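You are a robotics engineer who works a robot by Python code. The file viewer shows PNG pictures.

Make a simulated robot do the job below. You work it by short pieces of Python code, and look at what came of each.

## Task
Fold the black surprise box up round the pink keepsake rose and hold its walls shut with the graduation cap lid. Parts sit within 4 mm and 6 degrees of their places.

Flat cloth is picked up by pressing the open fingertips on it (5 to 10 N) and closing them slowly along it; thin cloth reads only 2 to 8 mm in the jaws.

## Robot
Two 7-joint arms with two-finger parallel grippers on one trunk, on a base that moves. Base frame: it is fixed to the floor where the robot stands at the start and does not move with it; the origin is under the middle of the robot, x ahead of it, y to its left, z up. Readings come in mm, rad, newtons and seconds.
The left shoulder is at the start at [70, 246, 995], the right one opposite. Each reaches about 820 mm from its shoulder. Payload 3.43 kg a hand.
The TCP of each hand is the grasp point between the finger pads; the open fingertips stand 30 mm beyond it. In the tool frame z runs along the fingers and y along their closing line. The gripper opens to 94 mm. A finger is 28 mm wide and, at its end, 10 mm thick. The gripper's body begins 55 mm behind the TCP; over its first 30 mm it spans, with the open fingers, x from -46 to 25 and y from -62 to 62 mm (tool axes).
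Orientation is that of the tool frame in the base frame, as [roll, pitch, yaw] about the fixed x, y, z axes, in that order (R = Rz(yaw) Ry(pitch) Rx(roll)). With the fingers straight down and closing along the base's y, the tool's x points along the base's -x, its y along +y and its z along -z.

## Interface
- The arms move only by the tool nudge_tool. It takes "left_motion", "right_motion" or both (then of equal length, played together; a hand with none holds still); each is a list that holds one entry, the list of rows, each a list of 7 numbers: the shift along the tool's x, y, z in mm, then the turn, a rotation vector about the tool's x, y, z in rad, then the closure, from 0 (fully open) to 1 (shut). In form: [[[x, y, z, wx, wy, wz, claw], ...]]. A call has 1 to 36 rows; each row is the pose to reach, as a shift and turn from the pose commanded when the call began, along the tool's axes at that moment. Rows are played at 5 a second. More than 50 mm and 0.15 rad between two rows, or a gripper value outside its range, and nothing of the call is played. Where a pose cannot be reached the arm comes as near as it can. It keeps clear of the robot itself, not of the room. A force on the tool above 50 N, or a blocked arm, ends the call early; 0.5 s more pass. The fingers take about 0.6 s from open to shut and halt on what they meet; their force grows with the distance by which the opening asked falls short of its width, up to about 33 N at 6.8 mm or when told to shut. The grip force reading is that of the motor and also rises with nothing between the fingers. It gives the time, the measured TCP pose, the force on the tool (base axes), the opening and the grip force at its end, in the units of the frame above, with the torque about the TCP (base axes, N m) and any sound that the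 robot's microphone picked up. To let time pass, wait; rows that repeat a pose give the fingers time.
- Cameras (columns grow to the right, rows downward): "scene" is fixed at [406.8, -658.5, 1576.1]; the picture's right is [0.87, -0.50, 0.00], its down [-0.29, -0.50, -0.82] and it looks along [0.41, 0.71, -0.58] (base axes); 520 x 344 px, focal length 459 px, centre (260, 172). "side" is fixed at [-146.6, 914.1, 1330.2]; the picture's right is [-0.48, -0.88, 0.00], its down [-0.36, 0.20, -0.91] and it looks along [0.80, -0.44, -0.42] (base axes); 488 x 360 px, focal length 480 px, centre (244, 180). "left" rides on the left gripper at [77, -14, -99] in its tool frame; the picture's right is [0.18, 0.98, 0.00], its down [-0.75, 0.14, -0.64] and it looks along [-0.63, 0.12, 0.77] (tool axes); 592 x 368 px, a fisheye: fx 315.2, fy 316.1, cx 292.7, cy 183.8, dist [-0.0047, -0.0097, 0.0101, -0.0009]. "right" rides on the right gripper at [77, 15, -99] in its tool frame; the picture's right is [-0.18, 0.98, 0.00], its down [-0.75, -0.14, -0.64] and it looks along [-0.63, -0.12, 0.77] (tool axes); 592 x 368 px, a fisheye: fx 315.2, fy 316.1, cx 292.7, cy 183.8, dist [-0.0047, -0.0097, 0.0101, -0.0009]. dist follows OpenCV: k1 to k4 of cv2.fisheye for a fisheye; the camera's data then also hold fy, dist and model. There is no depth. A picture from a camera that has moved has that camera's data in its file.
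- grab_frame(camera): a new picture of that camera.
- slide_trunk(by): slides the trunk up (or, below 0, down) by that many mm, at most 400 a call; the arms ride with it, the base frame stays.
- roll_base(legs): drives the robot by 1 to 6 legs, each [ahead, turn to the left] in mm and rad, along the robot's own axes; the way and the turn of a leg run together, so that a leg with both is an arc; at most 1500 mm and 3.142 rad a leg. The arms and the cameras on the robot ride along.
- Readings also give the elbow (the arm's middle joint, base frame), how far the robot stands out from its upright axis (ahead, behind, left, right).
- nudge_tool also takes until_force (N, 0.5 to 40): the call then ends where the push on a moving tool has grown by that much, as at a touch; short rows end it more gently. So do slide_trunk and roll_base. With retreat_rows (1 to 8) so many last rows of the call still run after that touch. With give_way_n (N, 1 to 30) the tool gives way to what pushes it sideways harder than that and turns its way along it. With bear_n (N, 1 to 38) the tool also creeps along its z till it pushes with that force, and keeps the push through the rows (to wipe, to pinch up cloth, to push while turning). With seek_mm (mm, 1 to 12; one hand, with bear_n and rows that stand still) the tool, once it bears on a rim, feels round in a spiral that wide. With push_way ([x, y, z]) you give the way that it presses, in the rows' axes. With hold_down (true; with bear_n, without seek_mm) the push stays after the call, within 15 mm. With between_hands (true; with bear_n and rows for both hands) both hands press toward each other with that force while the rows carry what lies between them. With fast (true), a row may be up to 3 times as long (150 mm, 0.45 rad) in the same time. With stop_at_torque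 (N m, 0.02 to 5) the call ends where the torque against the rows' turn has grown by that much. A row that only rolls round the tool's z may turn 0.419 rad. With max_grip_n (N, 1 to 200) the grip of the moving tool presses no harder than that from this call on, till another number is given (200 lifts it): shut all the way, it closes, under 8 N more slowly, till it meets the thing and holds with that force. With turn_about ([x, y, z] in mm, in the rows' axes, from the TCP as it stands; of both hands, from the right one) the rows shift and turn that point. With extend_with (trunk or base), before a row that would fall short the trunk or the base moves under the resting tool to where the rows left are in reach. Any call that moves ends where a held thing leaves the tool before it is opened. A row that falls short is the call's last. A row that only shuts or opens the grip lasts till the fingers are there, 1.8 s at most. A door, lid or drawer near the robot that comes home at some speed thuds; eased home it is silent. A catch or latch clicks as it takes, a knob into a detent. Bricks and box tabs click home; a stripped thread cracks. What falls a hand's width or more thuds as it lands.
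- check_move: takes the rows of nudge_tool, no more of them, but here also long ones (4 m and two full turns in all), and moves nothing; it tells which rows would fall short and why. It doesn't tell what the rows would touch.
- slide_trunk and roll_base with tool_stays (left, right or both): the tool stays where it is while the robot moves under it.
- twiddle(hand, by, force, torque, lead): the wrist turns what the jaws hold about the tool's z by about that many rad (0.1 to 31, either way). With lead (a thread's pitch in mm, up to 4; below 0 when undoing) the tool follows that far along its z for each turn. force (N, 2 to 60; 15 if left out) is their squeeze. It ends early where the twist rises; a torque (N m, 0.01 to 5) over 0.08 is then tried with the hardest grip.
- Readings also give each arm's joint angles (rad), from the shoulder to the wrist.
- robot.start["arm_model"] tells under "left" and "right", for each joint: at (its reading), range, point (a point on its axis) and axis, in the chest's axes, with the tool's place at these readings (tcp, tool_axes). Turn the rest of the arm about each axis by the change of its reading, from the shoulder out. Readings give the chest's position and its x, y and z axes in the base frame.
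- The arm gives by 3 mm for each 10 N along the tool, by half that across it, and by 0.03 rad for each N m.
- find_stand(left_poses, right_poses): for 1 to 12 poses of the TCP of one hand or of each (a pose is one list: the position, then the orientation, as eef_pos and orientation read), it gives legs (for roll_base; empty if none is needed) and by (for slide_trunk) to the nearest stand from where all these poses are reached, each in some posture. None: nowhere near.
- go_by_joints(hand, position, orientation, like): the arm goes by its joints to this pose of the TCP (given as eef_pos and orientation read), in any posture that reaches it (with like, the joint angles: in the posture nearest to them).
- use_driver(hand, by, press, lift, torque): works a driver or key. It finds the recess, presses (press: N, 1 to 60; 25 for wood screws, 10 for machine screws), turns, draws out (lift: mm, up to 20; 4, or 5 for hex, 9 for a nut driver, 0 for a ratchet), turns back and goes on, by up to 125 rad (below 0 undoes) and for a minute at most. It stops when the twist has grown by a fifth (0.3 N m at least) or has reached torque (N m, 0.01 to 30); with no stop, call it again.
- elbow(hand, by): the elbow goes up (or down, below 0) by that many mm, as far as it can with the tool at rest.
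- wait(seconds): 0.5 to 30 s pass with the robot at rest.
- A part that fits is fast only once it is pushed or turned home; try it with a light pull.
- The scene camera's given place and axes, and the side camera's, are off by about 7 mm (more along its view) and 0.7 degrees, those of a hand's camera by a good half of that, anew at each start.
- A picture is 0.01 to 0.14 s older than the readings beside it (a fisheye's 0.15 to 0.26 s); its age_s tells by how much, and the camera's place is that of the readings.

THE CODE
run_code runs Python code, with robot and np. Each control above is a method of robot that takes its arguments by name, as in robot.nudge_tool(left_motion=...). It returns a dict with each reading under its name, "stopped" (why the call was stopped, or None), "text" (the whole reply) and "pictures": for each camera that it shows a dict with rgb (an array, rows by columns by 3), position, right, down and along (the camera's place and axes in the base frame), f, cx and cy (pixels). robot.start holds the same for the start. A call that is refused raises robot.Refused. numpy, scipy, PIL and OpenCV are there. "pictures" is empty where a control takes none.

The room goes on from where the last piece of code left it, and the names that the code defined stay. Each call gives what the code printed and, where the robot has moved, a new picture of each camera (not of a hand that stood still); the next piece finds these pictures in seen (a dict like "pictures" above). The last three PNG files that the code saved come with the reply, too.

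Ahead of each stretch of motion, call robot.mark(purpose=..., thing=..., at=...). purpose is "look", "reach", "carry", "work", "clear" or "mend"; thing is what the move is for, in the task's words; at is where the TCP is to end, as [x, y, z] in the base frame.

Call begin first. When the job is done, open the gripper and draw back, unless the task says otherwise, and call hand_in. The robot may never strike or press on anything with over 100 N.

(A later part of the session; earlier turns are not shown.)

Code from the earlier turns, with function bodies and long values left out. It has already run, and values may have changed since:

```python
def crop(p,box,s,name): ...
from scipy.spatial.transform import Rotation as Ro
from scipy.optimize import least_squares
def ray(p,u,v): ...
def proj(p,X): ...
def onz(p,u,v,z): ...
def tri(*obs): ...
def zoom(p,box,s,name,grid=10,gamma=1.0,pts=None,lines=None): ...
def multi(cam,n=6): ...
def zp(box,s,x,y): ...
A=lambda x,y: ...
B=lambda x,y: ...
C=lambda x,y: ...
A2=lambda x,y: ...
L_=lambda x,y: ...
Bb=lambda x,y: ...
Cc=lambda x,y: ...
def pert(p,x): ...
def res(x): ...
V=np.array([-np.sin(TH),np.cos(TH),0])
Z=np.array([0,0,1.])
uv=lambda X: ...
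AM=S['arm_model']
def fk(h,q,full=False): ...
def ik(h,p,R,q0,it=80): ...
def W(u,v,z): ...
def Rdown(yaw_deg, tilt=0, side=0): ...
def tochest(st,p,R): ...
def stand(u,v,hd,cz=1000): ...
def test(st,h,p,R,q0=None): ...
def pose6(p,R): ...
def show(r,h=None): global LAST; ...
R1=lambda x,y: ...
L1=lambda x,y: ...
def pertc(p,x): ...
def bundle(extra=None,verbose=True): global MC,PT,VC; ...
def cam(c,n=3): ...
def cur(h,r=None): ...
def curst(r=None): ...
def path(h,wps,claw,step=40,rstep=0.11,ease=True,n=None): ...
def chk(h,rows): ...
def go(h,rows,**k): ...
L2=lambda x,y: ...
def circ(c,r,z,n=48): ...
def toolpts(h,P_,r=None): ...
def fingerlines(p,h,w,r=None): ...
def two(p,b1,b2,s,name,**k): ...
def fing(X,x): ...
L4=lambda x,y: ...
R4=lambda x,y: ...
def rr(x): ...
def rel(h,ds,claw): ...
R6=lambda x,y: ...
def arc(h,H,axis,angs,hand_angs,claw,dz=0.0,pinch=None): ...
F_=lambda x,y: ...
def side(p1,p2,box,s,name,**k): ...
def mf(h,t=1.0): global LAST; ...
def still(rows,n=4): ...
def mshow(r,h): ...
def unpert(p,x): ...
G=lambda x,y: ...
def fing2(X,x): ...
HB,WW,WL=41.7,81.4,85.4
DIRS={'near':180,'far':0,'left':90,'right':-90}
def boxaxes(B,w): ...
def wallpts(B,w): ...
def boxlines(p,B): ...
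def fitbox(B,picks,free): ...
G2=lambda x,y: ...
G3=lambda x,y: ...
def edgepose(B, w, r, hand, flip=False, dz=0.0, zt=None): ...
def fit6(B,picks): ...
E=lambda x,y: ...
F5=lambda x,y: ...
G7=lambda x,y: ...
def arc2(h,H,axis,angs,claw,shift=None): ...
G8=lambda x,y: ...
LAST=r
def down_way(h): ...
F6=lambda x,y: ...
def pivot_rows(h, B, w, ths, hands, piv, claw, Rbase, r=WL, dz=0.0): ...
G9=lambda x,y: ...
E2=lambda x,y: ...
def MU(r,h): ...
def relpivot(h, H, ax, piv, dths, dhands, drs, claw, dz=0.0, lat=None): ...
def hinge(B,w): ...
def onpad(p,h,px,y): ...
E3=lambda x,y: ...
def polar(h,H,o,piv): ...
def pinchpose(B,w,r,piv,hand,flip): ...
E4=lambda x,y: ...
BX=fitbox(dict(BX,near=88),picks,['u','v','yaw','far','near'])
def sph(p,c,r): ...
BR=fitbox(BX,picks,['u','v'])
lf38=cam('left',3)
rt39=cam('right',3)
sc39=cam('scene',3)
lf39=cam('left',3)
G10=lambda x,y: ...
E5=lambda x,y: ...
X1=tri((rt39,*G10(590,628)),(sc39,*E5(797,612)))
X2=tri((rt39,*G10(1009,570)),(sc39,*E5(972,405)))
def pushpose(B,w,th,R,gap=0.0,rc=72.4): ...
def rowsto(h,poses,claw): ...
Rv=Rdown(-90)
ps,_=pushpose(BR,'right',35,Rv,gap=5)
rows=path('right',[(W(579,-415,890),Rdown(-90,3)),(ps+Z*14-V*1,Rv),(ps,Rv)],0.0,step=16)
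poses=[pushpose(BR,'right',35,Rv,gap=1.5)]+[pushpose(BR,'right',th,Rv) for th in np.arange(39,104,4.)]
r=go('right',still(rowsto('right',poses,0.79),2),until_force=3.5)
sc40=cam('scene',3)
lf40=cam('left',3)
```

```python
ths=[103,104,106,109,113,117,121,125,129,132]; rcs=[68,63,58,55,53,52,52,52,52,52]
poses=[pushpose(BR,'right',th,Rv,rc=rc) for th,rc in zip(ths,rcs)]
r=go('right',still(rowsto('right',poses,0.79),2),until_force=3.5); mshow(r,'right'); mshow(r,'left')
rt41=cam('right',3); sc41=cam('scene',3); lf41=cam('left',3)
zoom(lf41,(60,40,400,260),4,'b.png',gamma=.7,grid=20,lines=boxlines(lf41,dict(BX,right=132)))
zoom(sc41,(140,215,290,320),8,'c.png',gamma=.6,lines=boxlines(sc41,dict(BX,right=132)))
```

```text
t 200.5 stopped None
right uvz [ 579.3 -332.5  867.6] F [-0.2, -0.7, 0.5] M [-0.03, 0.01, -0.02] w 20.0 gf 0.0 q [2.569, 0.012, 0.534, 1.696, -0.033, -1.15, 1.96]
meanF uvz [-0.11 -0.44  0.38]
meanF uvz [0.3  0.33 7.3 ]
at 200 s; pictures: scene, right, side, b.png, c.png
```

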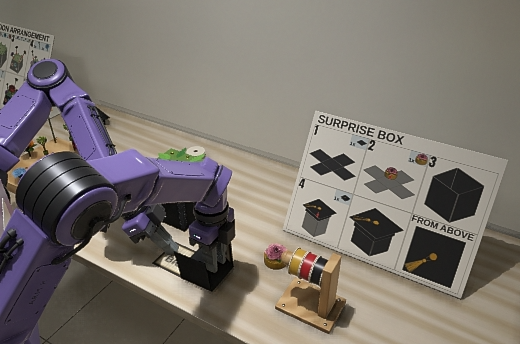

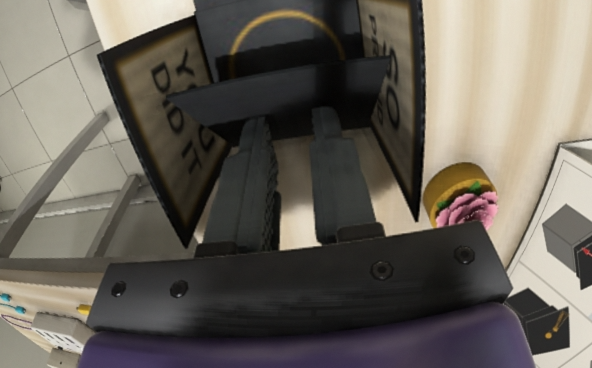

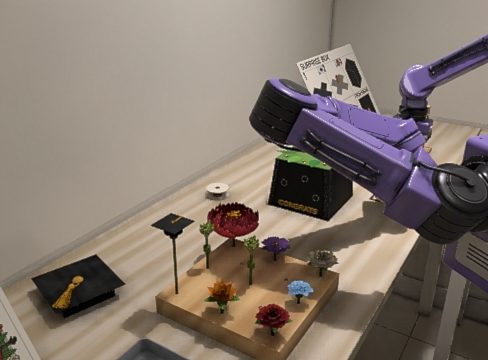

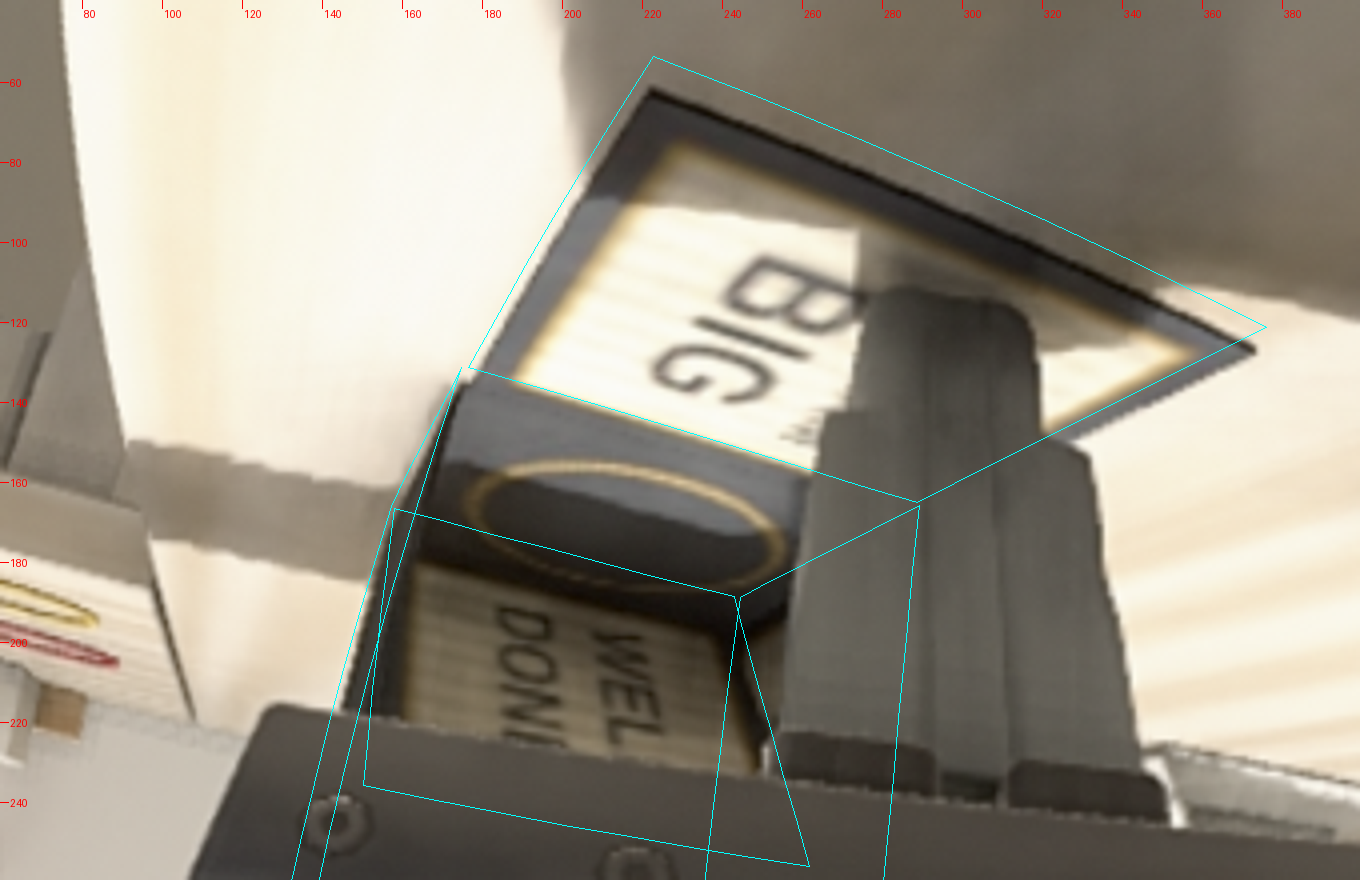

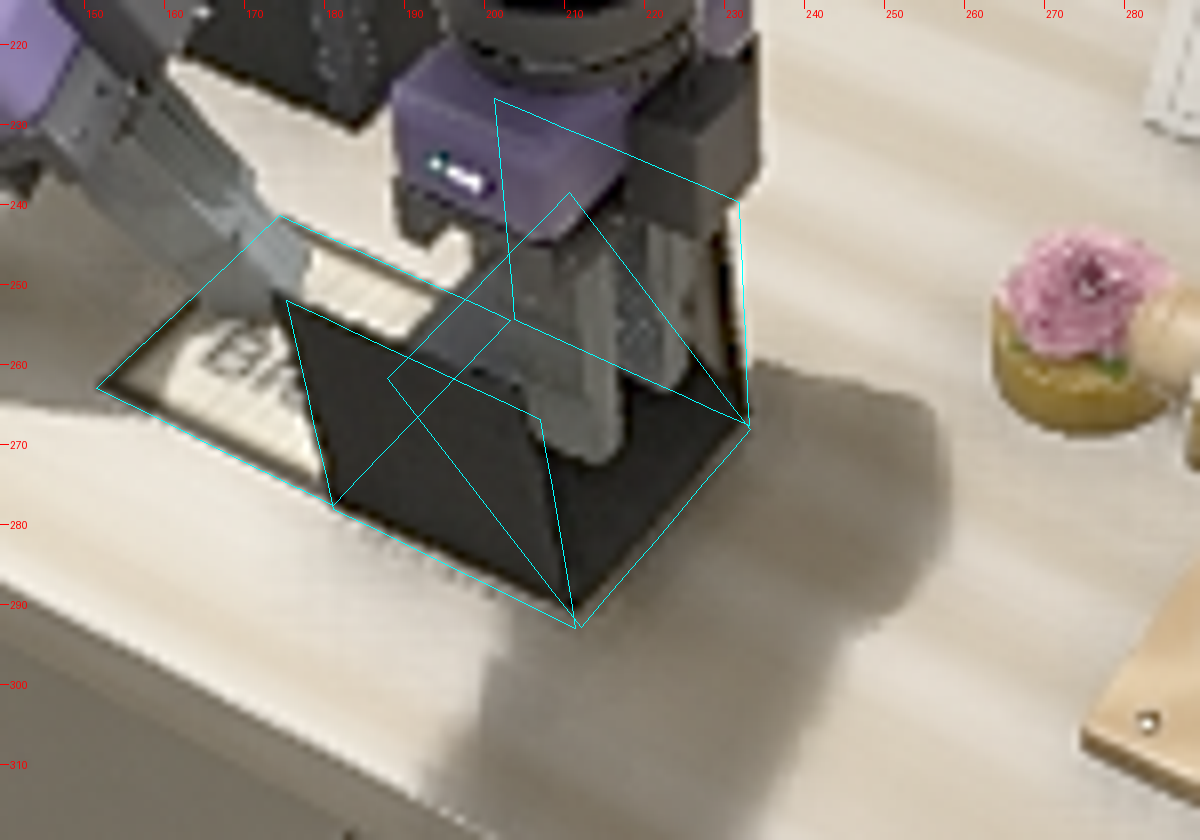

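```python
print(DIRS, WL)
ps=cam('scene',4); pd=cam('side',4); pr=cam('right',3); pl=cam('left',3)
B=dict(BR); B['right']=132
c=proj(ps,np.array([W(581,-310,840)]))[0]; print(c)
c2=proj(pd,np.array([W(581,-310,840)]))[0]; print(c2)
bs=(int(c[0])-55,int(c[1])-55,int(c[0])+55,int(c[1])+45); bd=(int(c2[0])-55,int(c2[1])-55,int(c2[0])+55,int(c2[1])+45)
zoom(ps,bs,7,'a.png',gamma=0.6); zoom(pd,bd,7,'b.png',gamma=0.6)
side(pl,pr,(0,0,592,368),1.4,'c.png',gamma=0.6,grid=50)
```

```text
{'near': 180, 'far': 0, 'left': 90, 'right': -90} 85.4
[206.13134218 260.40126919]
[403.08805584 169.20272662]
at 200 s; pictures: a.png, b.png, c.png
```

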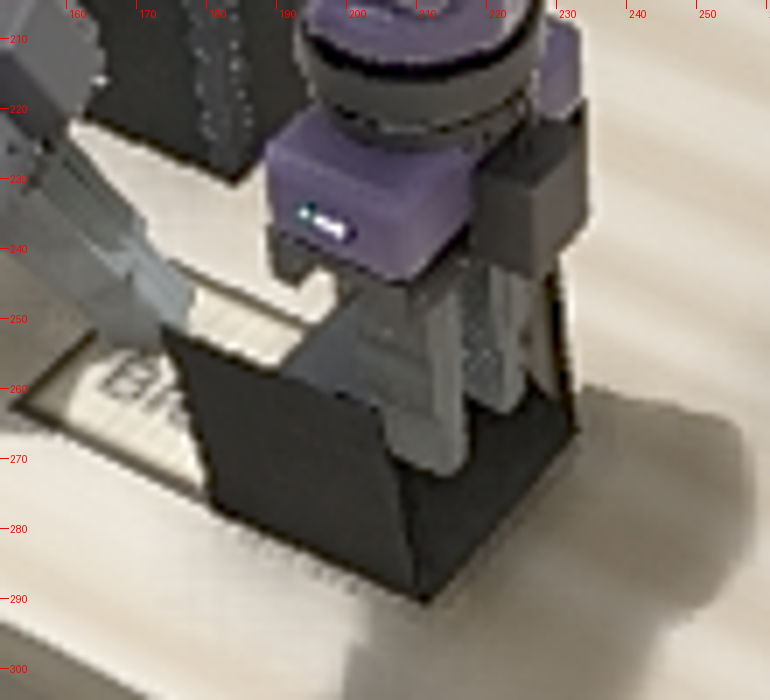

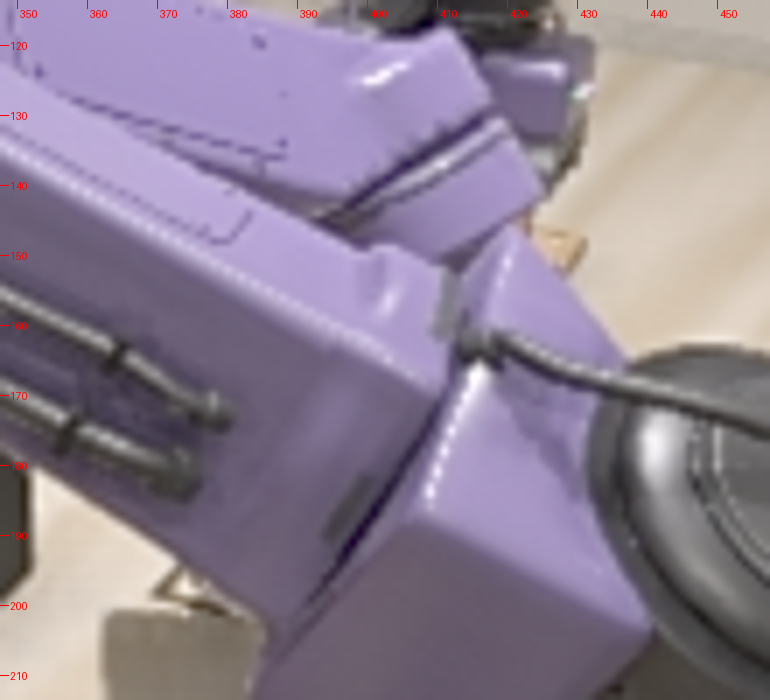

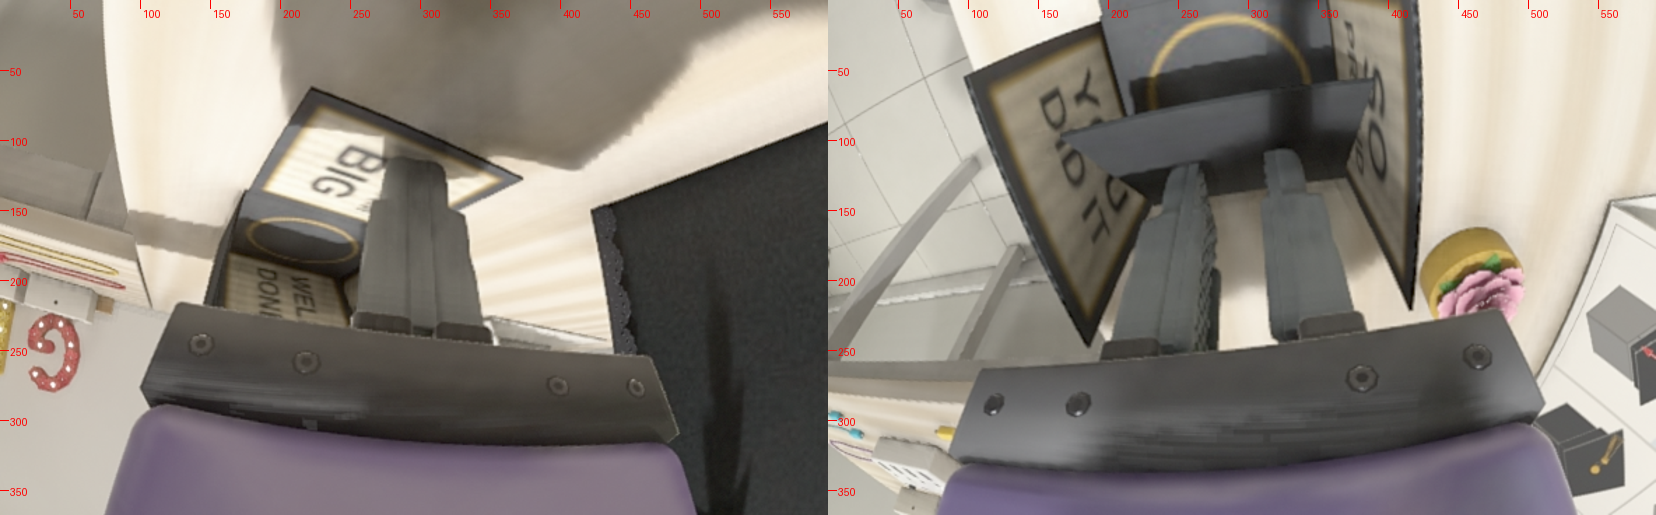

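```python
Rv=Rdown(-90)
ths=[135,138,141,144,147,149,150]
P=[pushpose(BR,'right',th,Rv,rc=52+3*(th-132)/18) for th in ths]
robot.mark(purpose='work',thing='black surprise box (right wall)',at=[float(x) for x in P[-1][0]])
r=go('right',still(rowsto('right',P,0.79),2)); mshow(r,'right')
ps=cam('scene',4); pr=cam('right',3)
B=dict(BR); B['right']=150
zoom(ps,bs,7,'a.png',gamma=0.6,lines=boxlines(ps,B)); zoom(pr,(80,0,440,260),3.5,'b.png',gamma=0.6,grid=20,lines=boxlines(pr,B))
```

```text
t 202.3 stopped None
right uvz [ 579.9 -319.1  859.9] F [-0.1, -0.6, -0.4] M [0.03, -0.02, 0.01] w 20.0 gf 0.1 q [2.569, -0.021, 0.545, 1.716, -0.04, -1.108, 1.974]
meanF uvz [ 0.16 -0.14 -0.07]
at 202 s; pictures: scene, right, side, a.png, b.png
```

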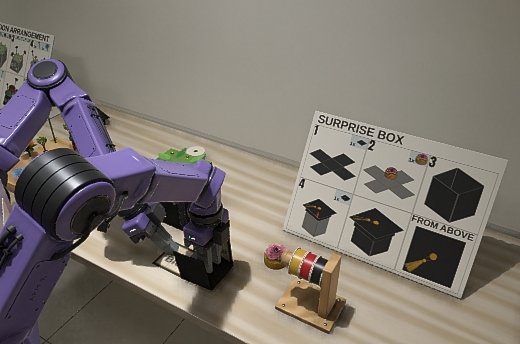

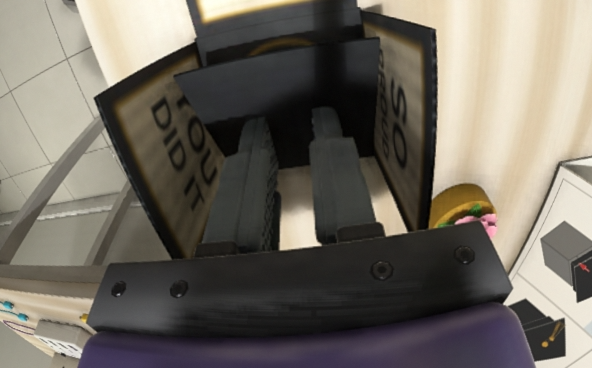

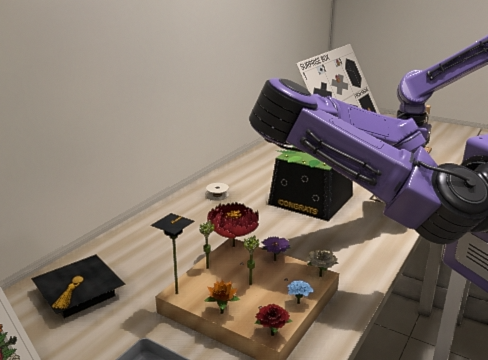

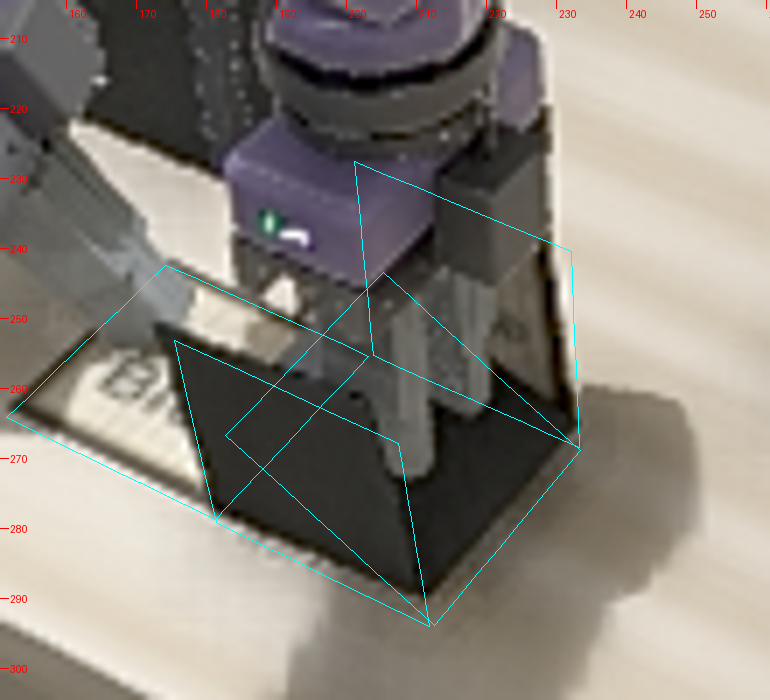

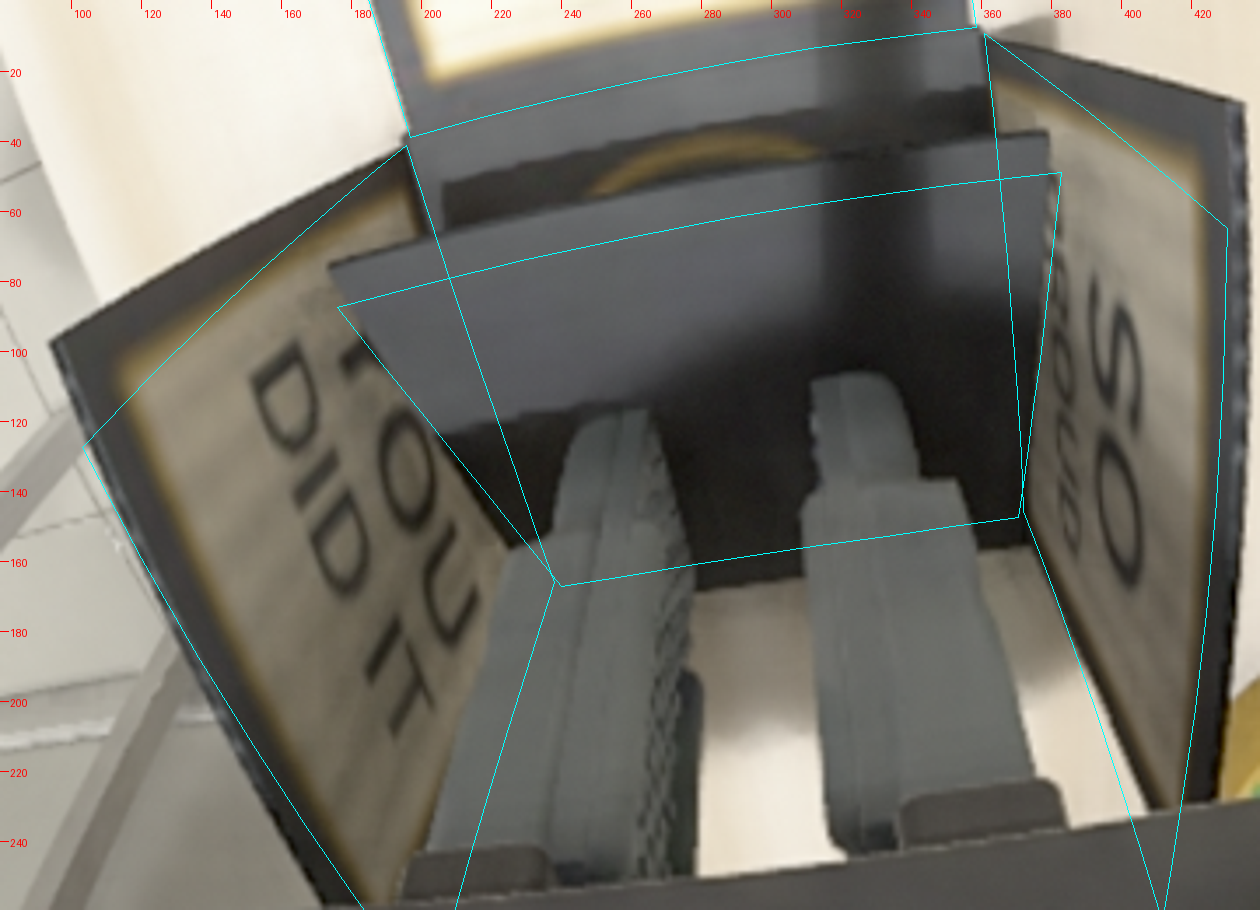

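```python
def tpts(B,w):
    P=wallpts(B,w)
    if w=='left': return P
    H,o,ax=hinge(B,'left')
    return H+Ro.from_rotvec(-ax*np.radians(B.get('tilt',0))).apply(P-H)
def tlines(p,B):
    L=[]
    for w in DIRS:
        c=tpts(B,w)
        for i in range(4): L.append(proj(p,np.linspace(c[i],c[(i+1)%4],8)))
    return L
def tfit(B,picks,free):
    def f(x):
        b=dict(B); b.update(zip(free,x))
        return np.concatenate([proj(p,tpts(b,w)[i])[0]-np.array(px) for p,w,i,px in picks])
    s=least_squares(f,[B[k] for k in free],loss='soft_l1'); b=dict(B); b.update(zip(free,[round(float(x),2) for x in s.x])); print(b,'res',s.fun.round(1)); return b
B=dict(BR); B['right']=150; B['tilt']=5
print(uv(tpts(B,'right')[0]))
for w in DIRS: print(w,[np.round(uv(x)) for x in wallpts(B,w)], proj(pr,tpts(B,w)).round())
bx=(80,0,440,260)
zz=lambda x,y: zp(bx,3.5,x,y)
print(zz(50,345),zz(1243,103),zz(328,266),zz(1047,131),zz(405,140),zz(985,33))
```

```text
[ 539.8 -352.5  806.3]
near [array([ 539., -270.,  799.]), array([ 533., -270.,  884.]), array([ 533., -352.,  884.]), array([ 539., -352.,  799.])] [[196.  41.]
 [ 93. 106.]
 [192. 289.]
 [236. 173.]]
far [array([ 622., -352.,  799.]), array([ 623., -352.,  884.]), array([ 623., -270.,  884.]), array([ 622., -270.,  799.])] [[374. 152.]
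 [418. 266.]
 [430.  36.]
 [361.   9.]]
left [array([ 621., -269.,  799.]), array([ 621., -184.,  799.]), array([ 540., -184.,  799.]), array([ 540., -269.,  799.])] [[ 358.    7.]
 [ 329. -157.]
 [ 154. -113.]
 [ 197.   39.]]
right [array([ 540., -353.,  799.]), array([ 540., -279.,  842.]), array([ 621., -279.,  842.]), array([ 621., -353.,  799.])] [[238. 174.]
 [172.  80.]
 [382.  40.]
 [373. 154.]]
(93.78571428571429, 98.07142857142857) (434.64285714285717, 28.928571428571427) (173.21428571428572, 75.5) (378.64285714285717, 36.92857142857143) (195.21428571428572, 39.5) (360.92857142857144, 8.928571428571429)
at 202 s; pictures: none, as the robot has not moved
```

```python
picks=[(pr,'near',1,zz(50,345)),(pr,'far',2,zz(1243,103)),(pr,'right',1,zz(328,266)),(pr,'right',2,zz(1047,131)),(pr,'near',0,zz(405,143)),(pr,'far',3,zz(985,33))]
B1=tfit(B,picks,['tilt','right','u','v','yaw'])
B2=tfit(B,picks,['tilt','right'])
zoom(pr,bx,3.5,'b.png',gamma=0.6,grid=20,lines=tlines(pr,B1))
```

```text
{'u': 581.12, 'v': -310.73, 'yaw': -0.28, 'near': 85.99, 'far': 89.49, 'left': 0, 'right': 150.46, 'tilt': 6.14} res [-1.8  0.3 -2.1  0.3 -0.  -0.1  5.3 -0.4  1.6 -0.3  1.4  0.2]
{'u': 580.5, 'v': -311.0, 'yaw': 0.0, 'near': 85.99, 'far': 89.49, 'left': 0, 'right': 150.91, 'tilt': 6.26} res [-3.4  2.  -5.4 -0.1 -1.2  0.2  2.7 -1.3  0.4  1.  -0.2  0.5]
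at 202 s; pictures: b.png
```

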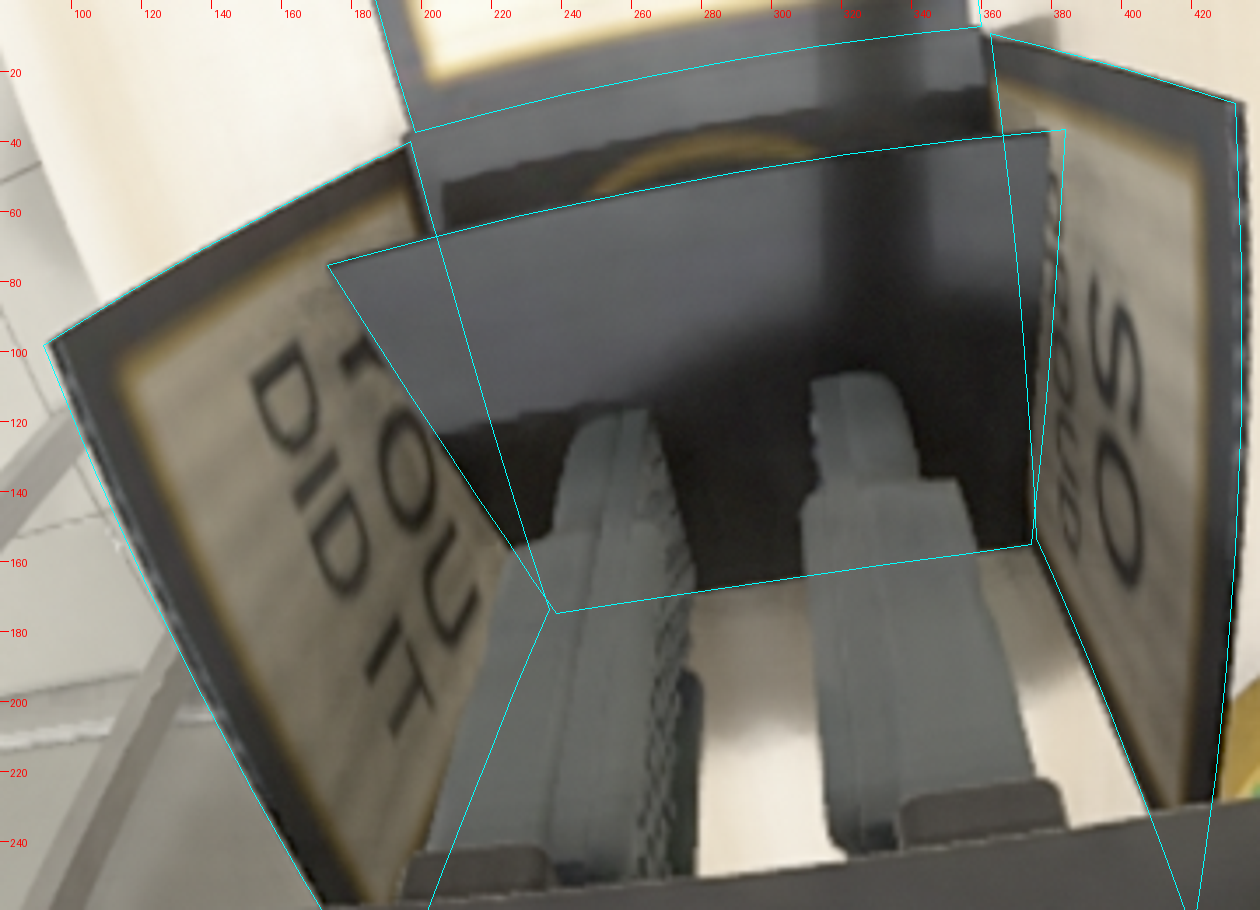

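```python
robot.mark(purpose='work',thing='black surprise box (right wall)',at=[float(x) for x in cur('right')[0]-Z*1.0])
r=go('right',rel('right',[-Z*1.0],0.79))
mf('right',9)
pr=cam('right',3)
zoom(pr,bx,3.5,'b.png',gamma=0.6,grid=20,lines=tlines(pr,B1))
```

```text
t 202.9 stopped None
right uvz [ 580.1 -319.   858. ] F [0.4, 0.3, 0.6] M [0.0, -0.02, 0.02] w 19.9 gf 0.0 q [2.567, -0.023, 0.545, 1.714, -0.04, -1.107, 1.974]
meanF uvz [-0.03 -0.21  0.18] M [0.01, 0.0, -0.02] pos [ 580.2 -318.8  857.9] w 20.2
at 212 s; pictures: scene, side, b.png
```

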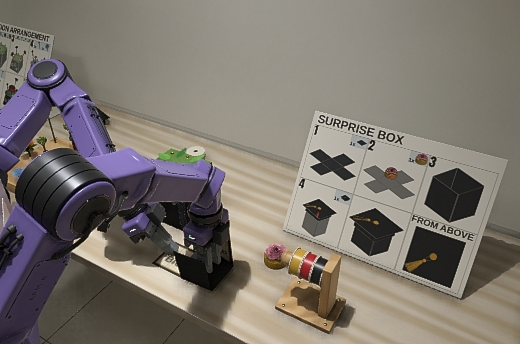

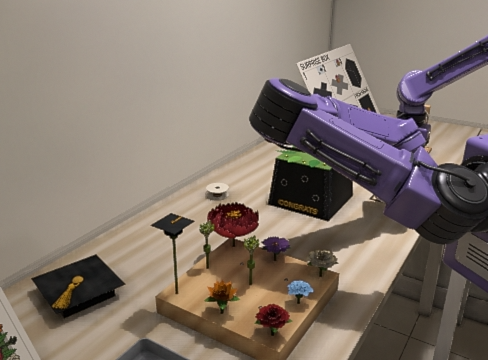

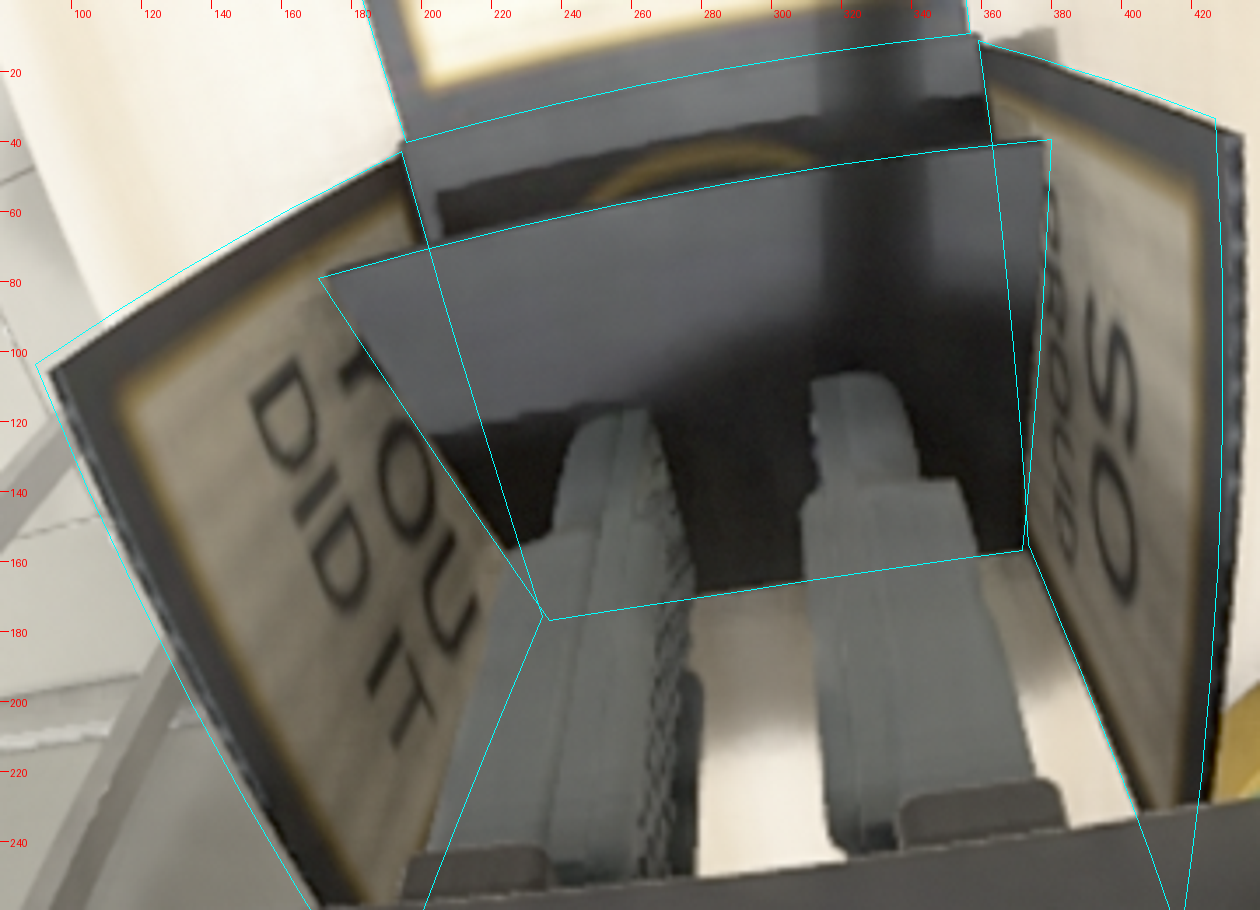

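```python
P=[pushpose(BR,'right',th,Rv,rc=rc) for th,rc in [(148,51),(143,50),(136,50),(128,50),(119,51),(110,52),(101,53),(94,54)]]
p_last=P[-1][0]
P+=[(p_last-V*6+Z*4,Rv),(p_last-V*12+Z*16,Rv),(p_last-V*14+Z*32,Rv),(p_last-V*14+Z*44,Rv)]
print([np.round(uv(p),1) for p,_ in P])
robot.mark(purpose='clear',thing='black surprise box (right wall)',at=[float(x) for x in P[-1][0]])
r=go('right',still(rowsto('right',P,0.79),2))
ps=cam('scene',4); pr=cam('right',3)
B=dict(BR); B['right']=90
zoom(ps,bs,7,'a.png',gamma=0.6,lines=boxlines(ps,B)); zoom(pr,(80,0,440,260),3.5,'b.png',gamma=0.6,grid=20,lines=boxlines(pr,B))
```

```text
[array([ 580.5, -323.8,  858.1]), array([ 580.5, -327.1,  861.2]), array([ 580.5, -331.1,  865.8]), array([ 580.5, -336.4,  870.4]), array([ 580.5, -342.5,  875.5]), array([ 580.5, -349.5,  879.7]), array([ 580.5, -357.2,  882.7]), array([ 580.5, -363.5,  884.5]), array([ 580.5, -369.5,  888.5]), array([ 580.5, -375.5,  900.5]), array([ 580.5, -377.5,  916.5]), array([ 580.5, -377.5,  928.5])]
t 215.3 stopped None
right uvz [ 581.9 -377.9  927.4] F [-0.1, 0.1, 0.2] M [0.0, 0.02, 0.02] w 20.2 gf 0.1 q [2.609, 0.106, 0.511, 1.59, 0.019, -1.351, 1.925]
at 215 s; pictures: scene, right, side, a.png, b.png
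```

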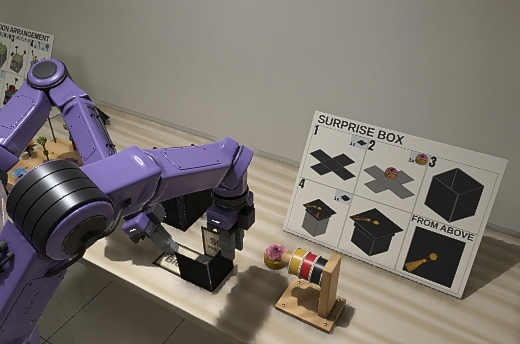

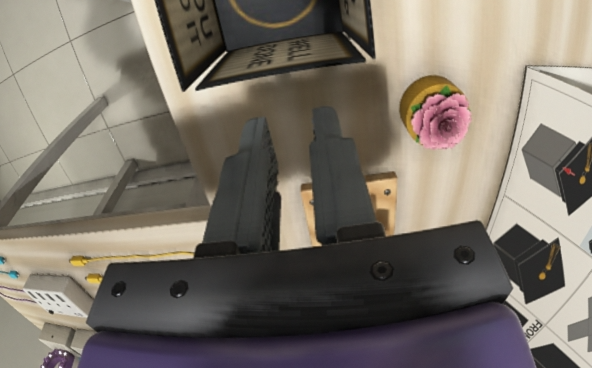

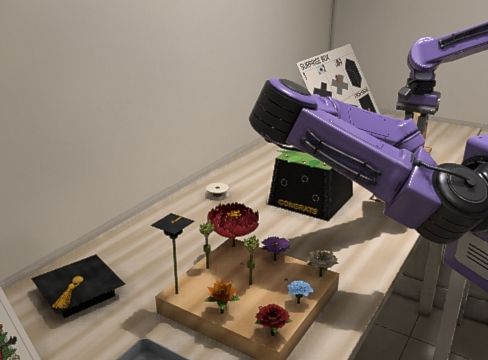

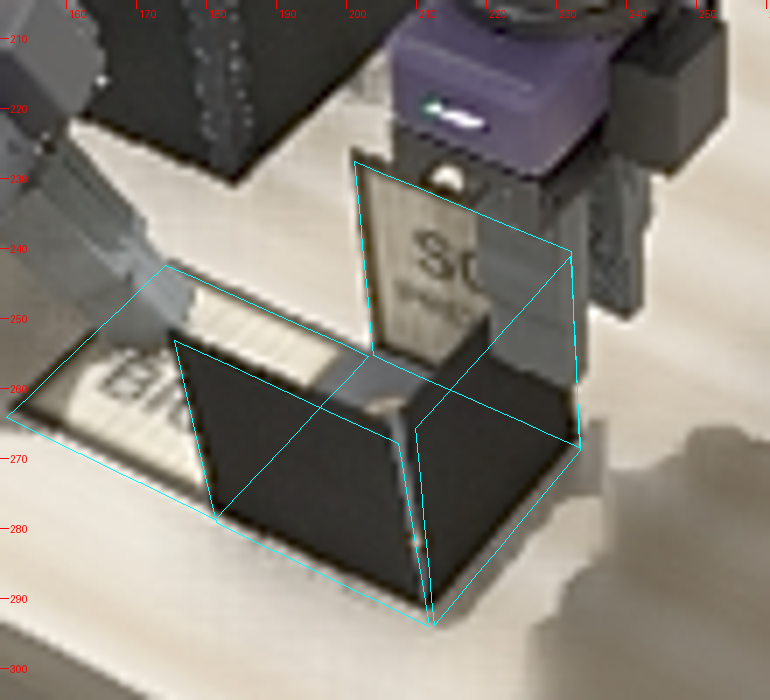

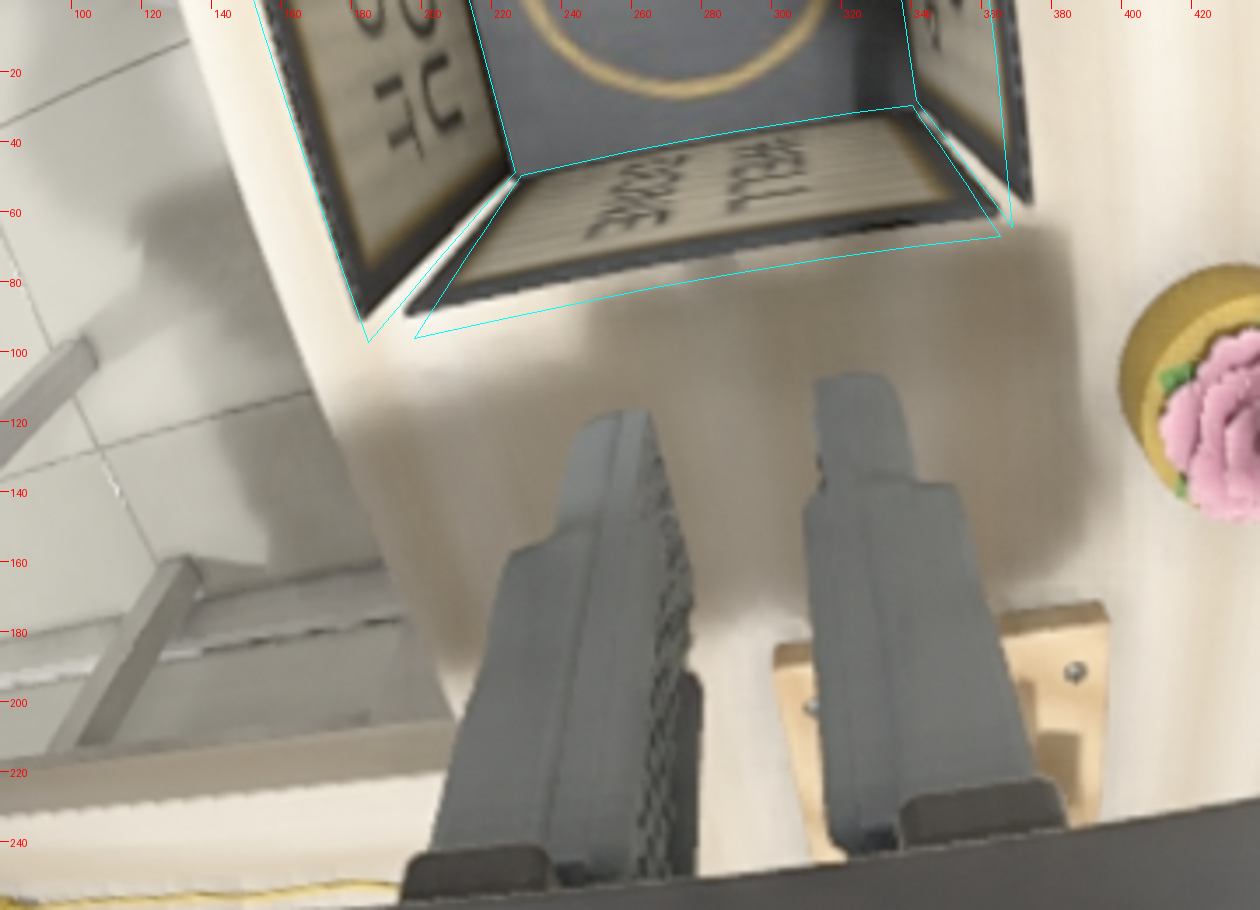

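```python
B=dict(BR); B['right']=90; B['tilt']=1.5
picks=[(pr,'near',2,zz(361,320)),(pr,'right',1,zz(403,315)),(pr,'right',2,zz(999,211)),(pr,'far',1,zz(1031,203)),(pr,'right',0,zz(520,177)),(pr,'right',3,zz(915,107))]
B3=tfit(B,picks,['tilt','right','u','v','yaw','near','far'])
p0=pertc(robot.start['pictures']['scene'],MC['scene']); p1=pertc(robot.start['pictures']['side'],MC['side'])
B0={'u':614,'v':-341,'yaw':0,'near':0,'far':0,'left':0,'right':0}
zoom(p0,(160,215,290,315),8,'a.png',gamma=0.7,lines=boxlines(p0,B0))
zoom(p1,(340,140,460,215),8,'b.png',gamma=0.7,lines=boxlines(p1,B0))
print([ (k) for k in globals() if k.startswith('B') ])
print({h:[np.round(j,2) for j in AM[h]['range']] if 'range' in AM[h] else list(AM[h].keys()) for h in AM})
```

```text
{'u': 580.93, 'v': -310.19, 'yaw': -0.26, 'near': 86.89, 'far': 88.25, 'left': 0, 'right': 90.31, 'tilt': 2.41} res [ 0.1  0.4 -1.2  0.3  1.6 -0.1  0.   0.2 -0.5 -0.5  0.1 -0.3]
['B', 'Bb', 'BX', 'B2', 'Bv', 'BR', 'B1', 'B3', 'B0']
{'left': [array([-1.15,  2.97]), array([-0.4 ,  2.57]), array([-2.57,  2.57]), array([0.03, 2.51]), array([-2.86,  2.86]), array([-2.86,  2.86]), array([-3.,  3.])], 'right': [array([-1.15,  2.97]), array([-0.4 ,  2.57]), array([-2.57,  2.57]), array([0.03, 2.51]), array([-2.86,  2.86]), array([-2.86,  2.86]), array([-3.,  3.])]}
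at 215 s; pictures: a.png, b.png
```

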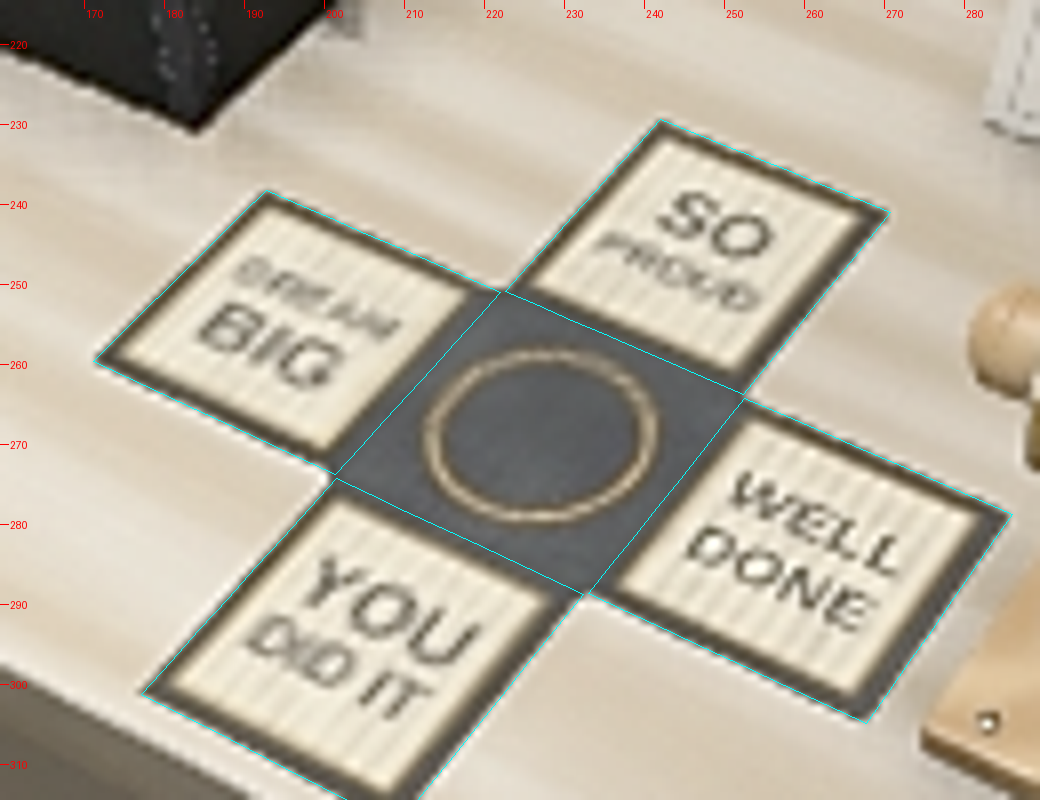

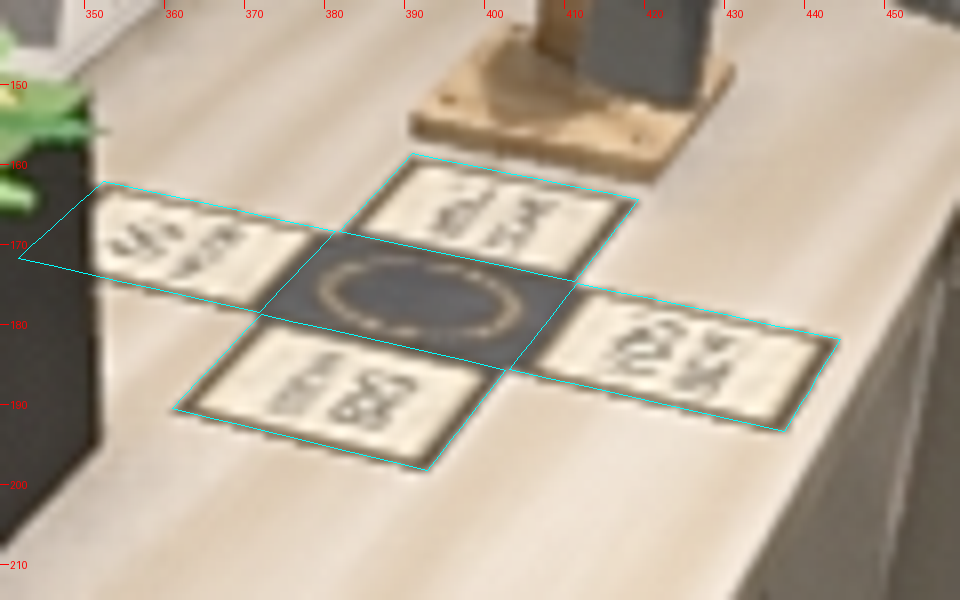

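```python
BL=dict(B3); BL['tilt']=0; BL['u']=581.2; BL['v']=-310.0
st=curst()
def track(h,poses,q0=None):
    st=curst(); q=np.array(LAST[h+'_joint angles']) if q0 is None else q0
    for p,R in poses:
        q,e=test(st,h,p,R,q); print(np.round(uv(p)),np.round(q,2),np.round(e,2))
    return q
print('left yaw +90 via yaw 0')
pe,Re=edgepose(BL,'left',74,0,flip=True,zt=0)
seq=[(W(584,-193,900),Rdown(y,t)) for y,t in [(-68,32),(-40,24),(-10,16),(20,10),(55,4),(90,0)]]+[(pe,Re)]
seq+=[pinchpose(dict(BL,left=68),'left',74,np.array([0,0,27.]),-10,True)]
for th in (60,90,120,151): seq.append(pushpose(BL,'left',th,Rdown(90,-20),rc=52))
q=track('left',seq)
print('left yaw -90')
seq=[(W(584,-193,850),Rdown(-90,t)) for t in (32,25,20,15,10,5,0)]
track('left',seq)
print('right hold')
seq=[(W(536,-340,900),Rdown(-90,-t)) for t in (0,15,30,45,55)]+[(W(569,-371,900),Rdown(-90,-45))]
track('right',seq);
```

```text
left yaw +90 via yaw 0
[ 584. -193.  900.] [ 2.28  0.78  1.15  2.35  1.22  1.14 -2.44] 0.0
[ 584. -193.  900.] [ 2.31  0.57  1.18  2.23  1.26  1.41 -2.07] 0.0
[ 584. -193.  900.] [ 2.29  0.45  1.19  2.06  1.38  1.61 -1.75] 0.0
[ 584. -193.  900.] [ 2.24  0.42  1.2   1.95  1.46  1.72 -1.37] 0.0
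[ 584. -193.  900.] [ 2.18  0.47  1.24  1.91  1.52  1.73 -0.83] 0.0
[ 584. -193.  900.] [ 2.15  0.52  1.27  1.94  1.53  1.69 -0.2 ] 0.0
[ 582. -194.  830.] [ 2.03  0.51  1.2   1.98  1.44  1.54 -0.09] 0.0
[ 582. -236.  896.] [ 2.07  0.5   1.32  1.92  1.49  1.51 -0.09] 0.0
[ 582. -213.  867.] [2.01 0.69 1.3  2.14 1.36 1.29 0.07] 0.0
[ 581. -256.  878.] [1.99 0.55 1.33 1.98 1.39 1.3  0.05] 0.0
[ 581. -270.  869.] [1.97 0.5  1.33 1.93 1.39 1.28 0.06] 0.0
[ 581. -290.  850.] [1.93 0.44 1.31 1.87 1.36 1.25 0.08] 0.0
left yaw -90
[ 584. -193.  850.] [ 2.16  0.84  1.05  2.32  1.32  0.89 -2.88] 0.0
[ 584. -193.  850.] [ 2.37  0.67  0.89  2.26  1.6   0.83 -2.96] 0.0
[ 584. -193.  850.] [ 2.32  0.63  0.95  2.23  1.57  0.96 -2.96] 0.03
[ 584. -193.  850.] [ 2.26  0.68  1.03  2.18  1.46  1.14 -2.96] 0.13
[ 584. -193.  850.] [ 2.26  0.64  1.04  2.14  1.46  1.23 -2.96] 0.2
[ 584. -193.  850.] [ 2.26  0.62  1.04  2.1   1.46  1.31 -2.96] 0.27
[ 584. -193.  850.] [ 2.25  0.59  1.04  2.06  1.46  1.39 -2.96] 0.34
right hold
[ 536. -340.  900.] [ 2.73  0.12  0.52  1.86 -0.04 -1.17  1.96] 0.0
[ 536. -340.  900.] [ 2.62  0.29  0.54  1.81  0.07 -1.24  1.86] 0.0
[ 536. -340.  900.] [ 2.5   0.44  0.58  1.76  0.21 -1.33  1.78] 0.0
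[ 536. -340.  900.] [ 2.36  0.55  0.63  1.69  0.36 -1.43  1.72] 0.0
[ 536. -340.  900.] [ 2.26  0.61  0.67  1.65  0.47 -1.51  1.69] 0.0
[ 569. -371.  900.] [ 2.26  0.48  0.66  1.48  0.41 -1.56  1.74] 0.0
at 215 s; pictures: none, as the robot has not moved
```

```python
def holdpose(B,h=47,z=84,lean=45,back=0):
    H,o,ax=hinge(B,'near'); th=np.radians(B['near']); d=o*np.cos(th)+Z*np.sin(th)
    _,ol,_=hinge(B,'left')
    tip=H+ol*(HB-h)+d*z
    a=np.radians(lean); tz=-d*np.cos(a)+ol*np.sin(a); tx=ol*np.cos(a)+d*np.sin(a)
    R=np.c_[tx,np.cross(tz,tx),tz]
    return tip-tz*(30+back),R
ph,Rh=holdpose(BL); print(uv(ph), np.round(Rh-Rdown(-90,-45),2))
seqL=[(W(584,-193,890),Rdown(y,t)) for y,t in [(-68,32),(-30,22),(10,12),(50,4),(90,0)]]+[(pe,Re)]
seqL+=[pinchpose(dict(BL,left=a),'left',74,np.array([0,0,27.]),-l,True) for a,l in [(20,0),(45,0),(68,0),(68,10)]]
for th in (60,80,90,100,110,120,135,151): seqL.append(pushpose(BL,'left',th,Rdown(90,-20),rc=52))
for th in (151,120,90): seqL.append(pushpose(BL,'left',th,Rdown(90,-10),rc=52))
for th in (90,120,151): seqL.append(pushpose(BL,'left',th,Rdown(90,0),rc=52))
seqR=[holdpose(BL,back=22)]*4+[(ph,Rh)]*(len(seqL)-4)
r=robot.check_move(left_motion=[rowsto('left',seqL,0.3)],right_motion=[rowsto('right',seqR,0.9)]); print(len(seqL),r['text'][:1500])
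```

```text
[ 533.7 -336.3  905.7] [[-0.03  0.    0.04]
 [-0.02 -0.    0.02]
 [-0.    0.05  0.  ]]
24 every row is in reach
at 215 s; pictures: scene, side
```

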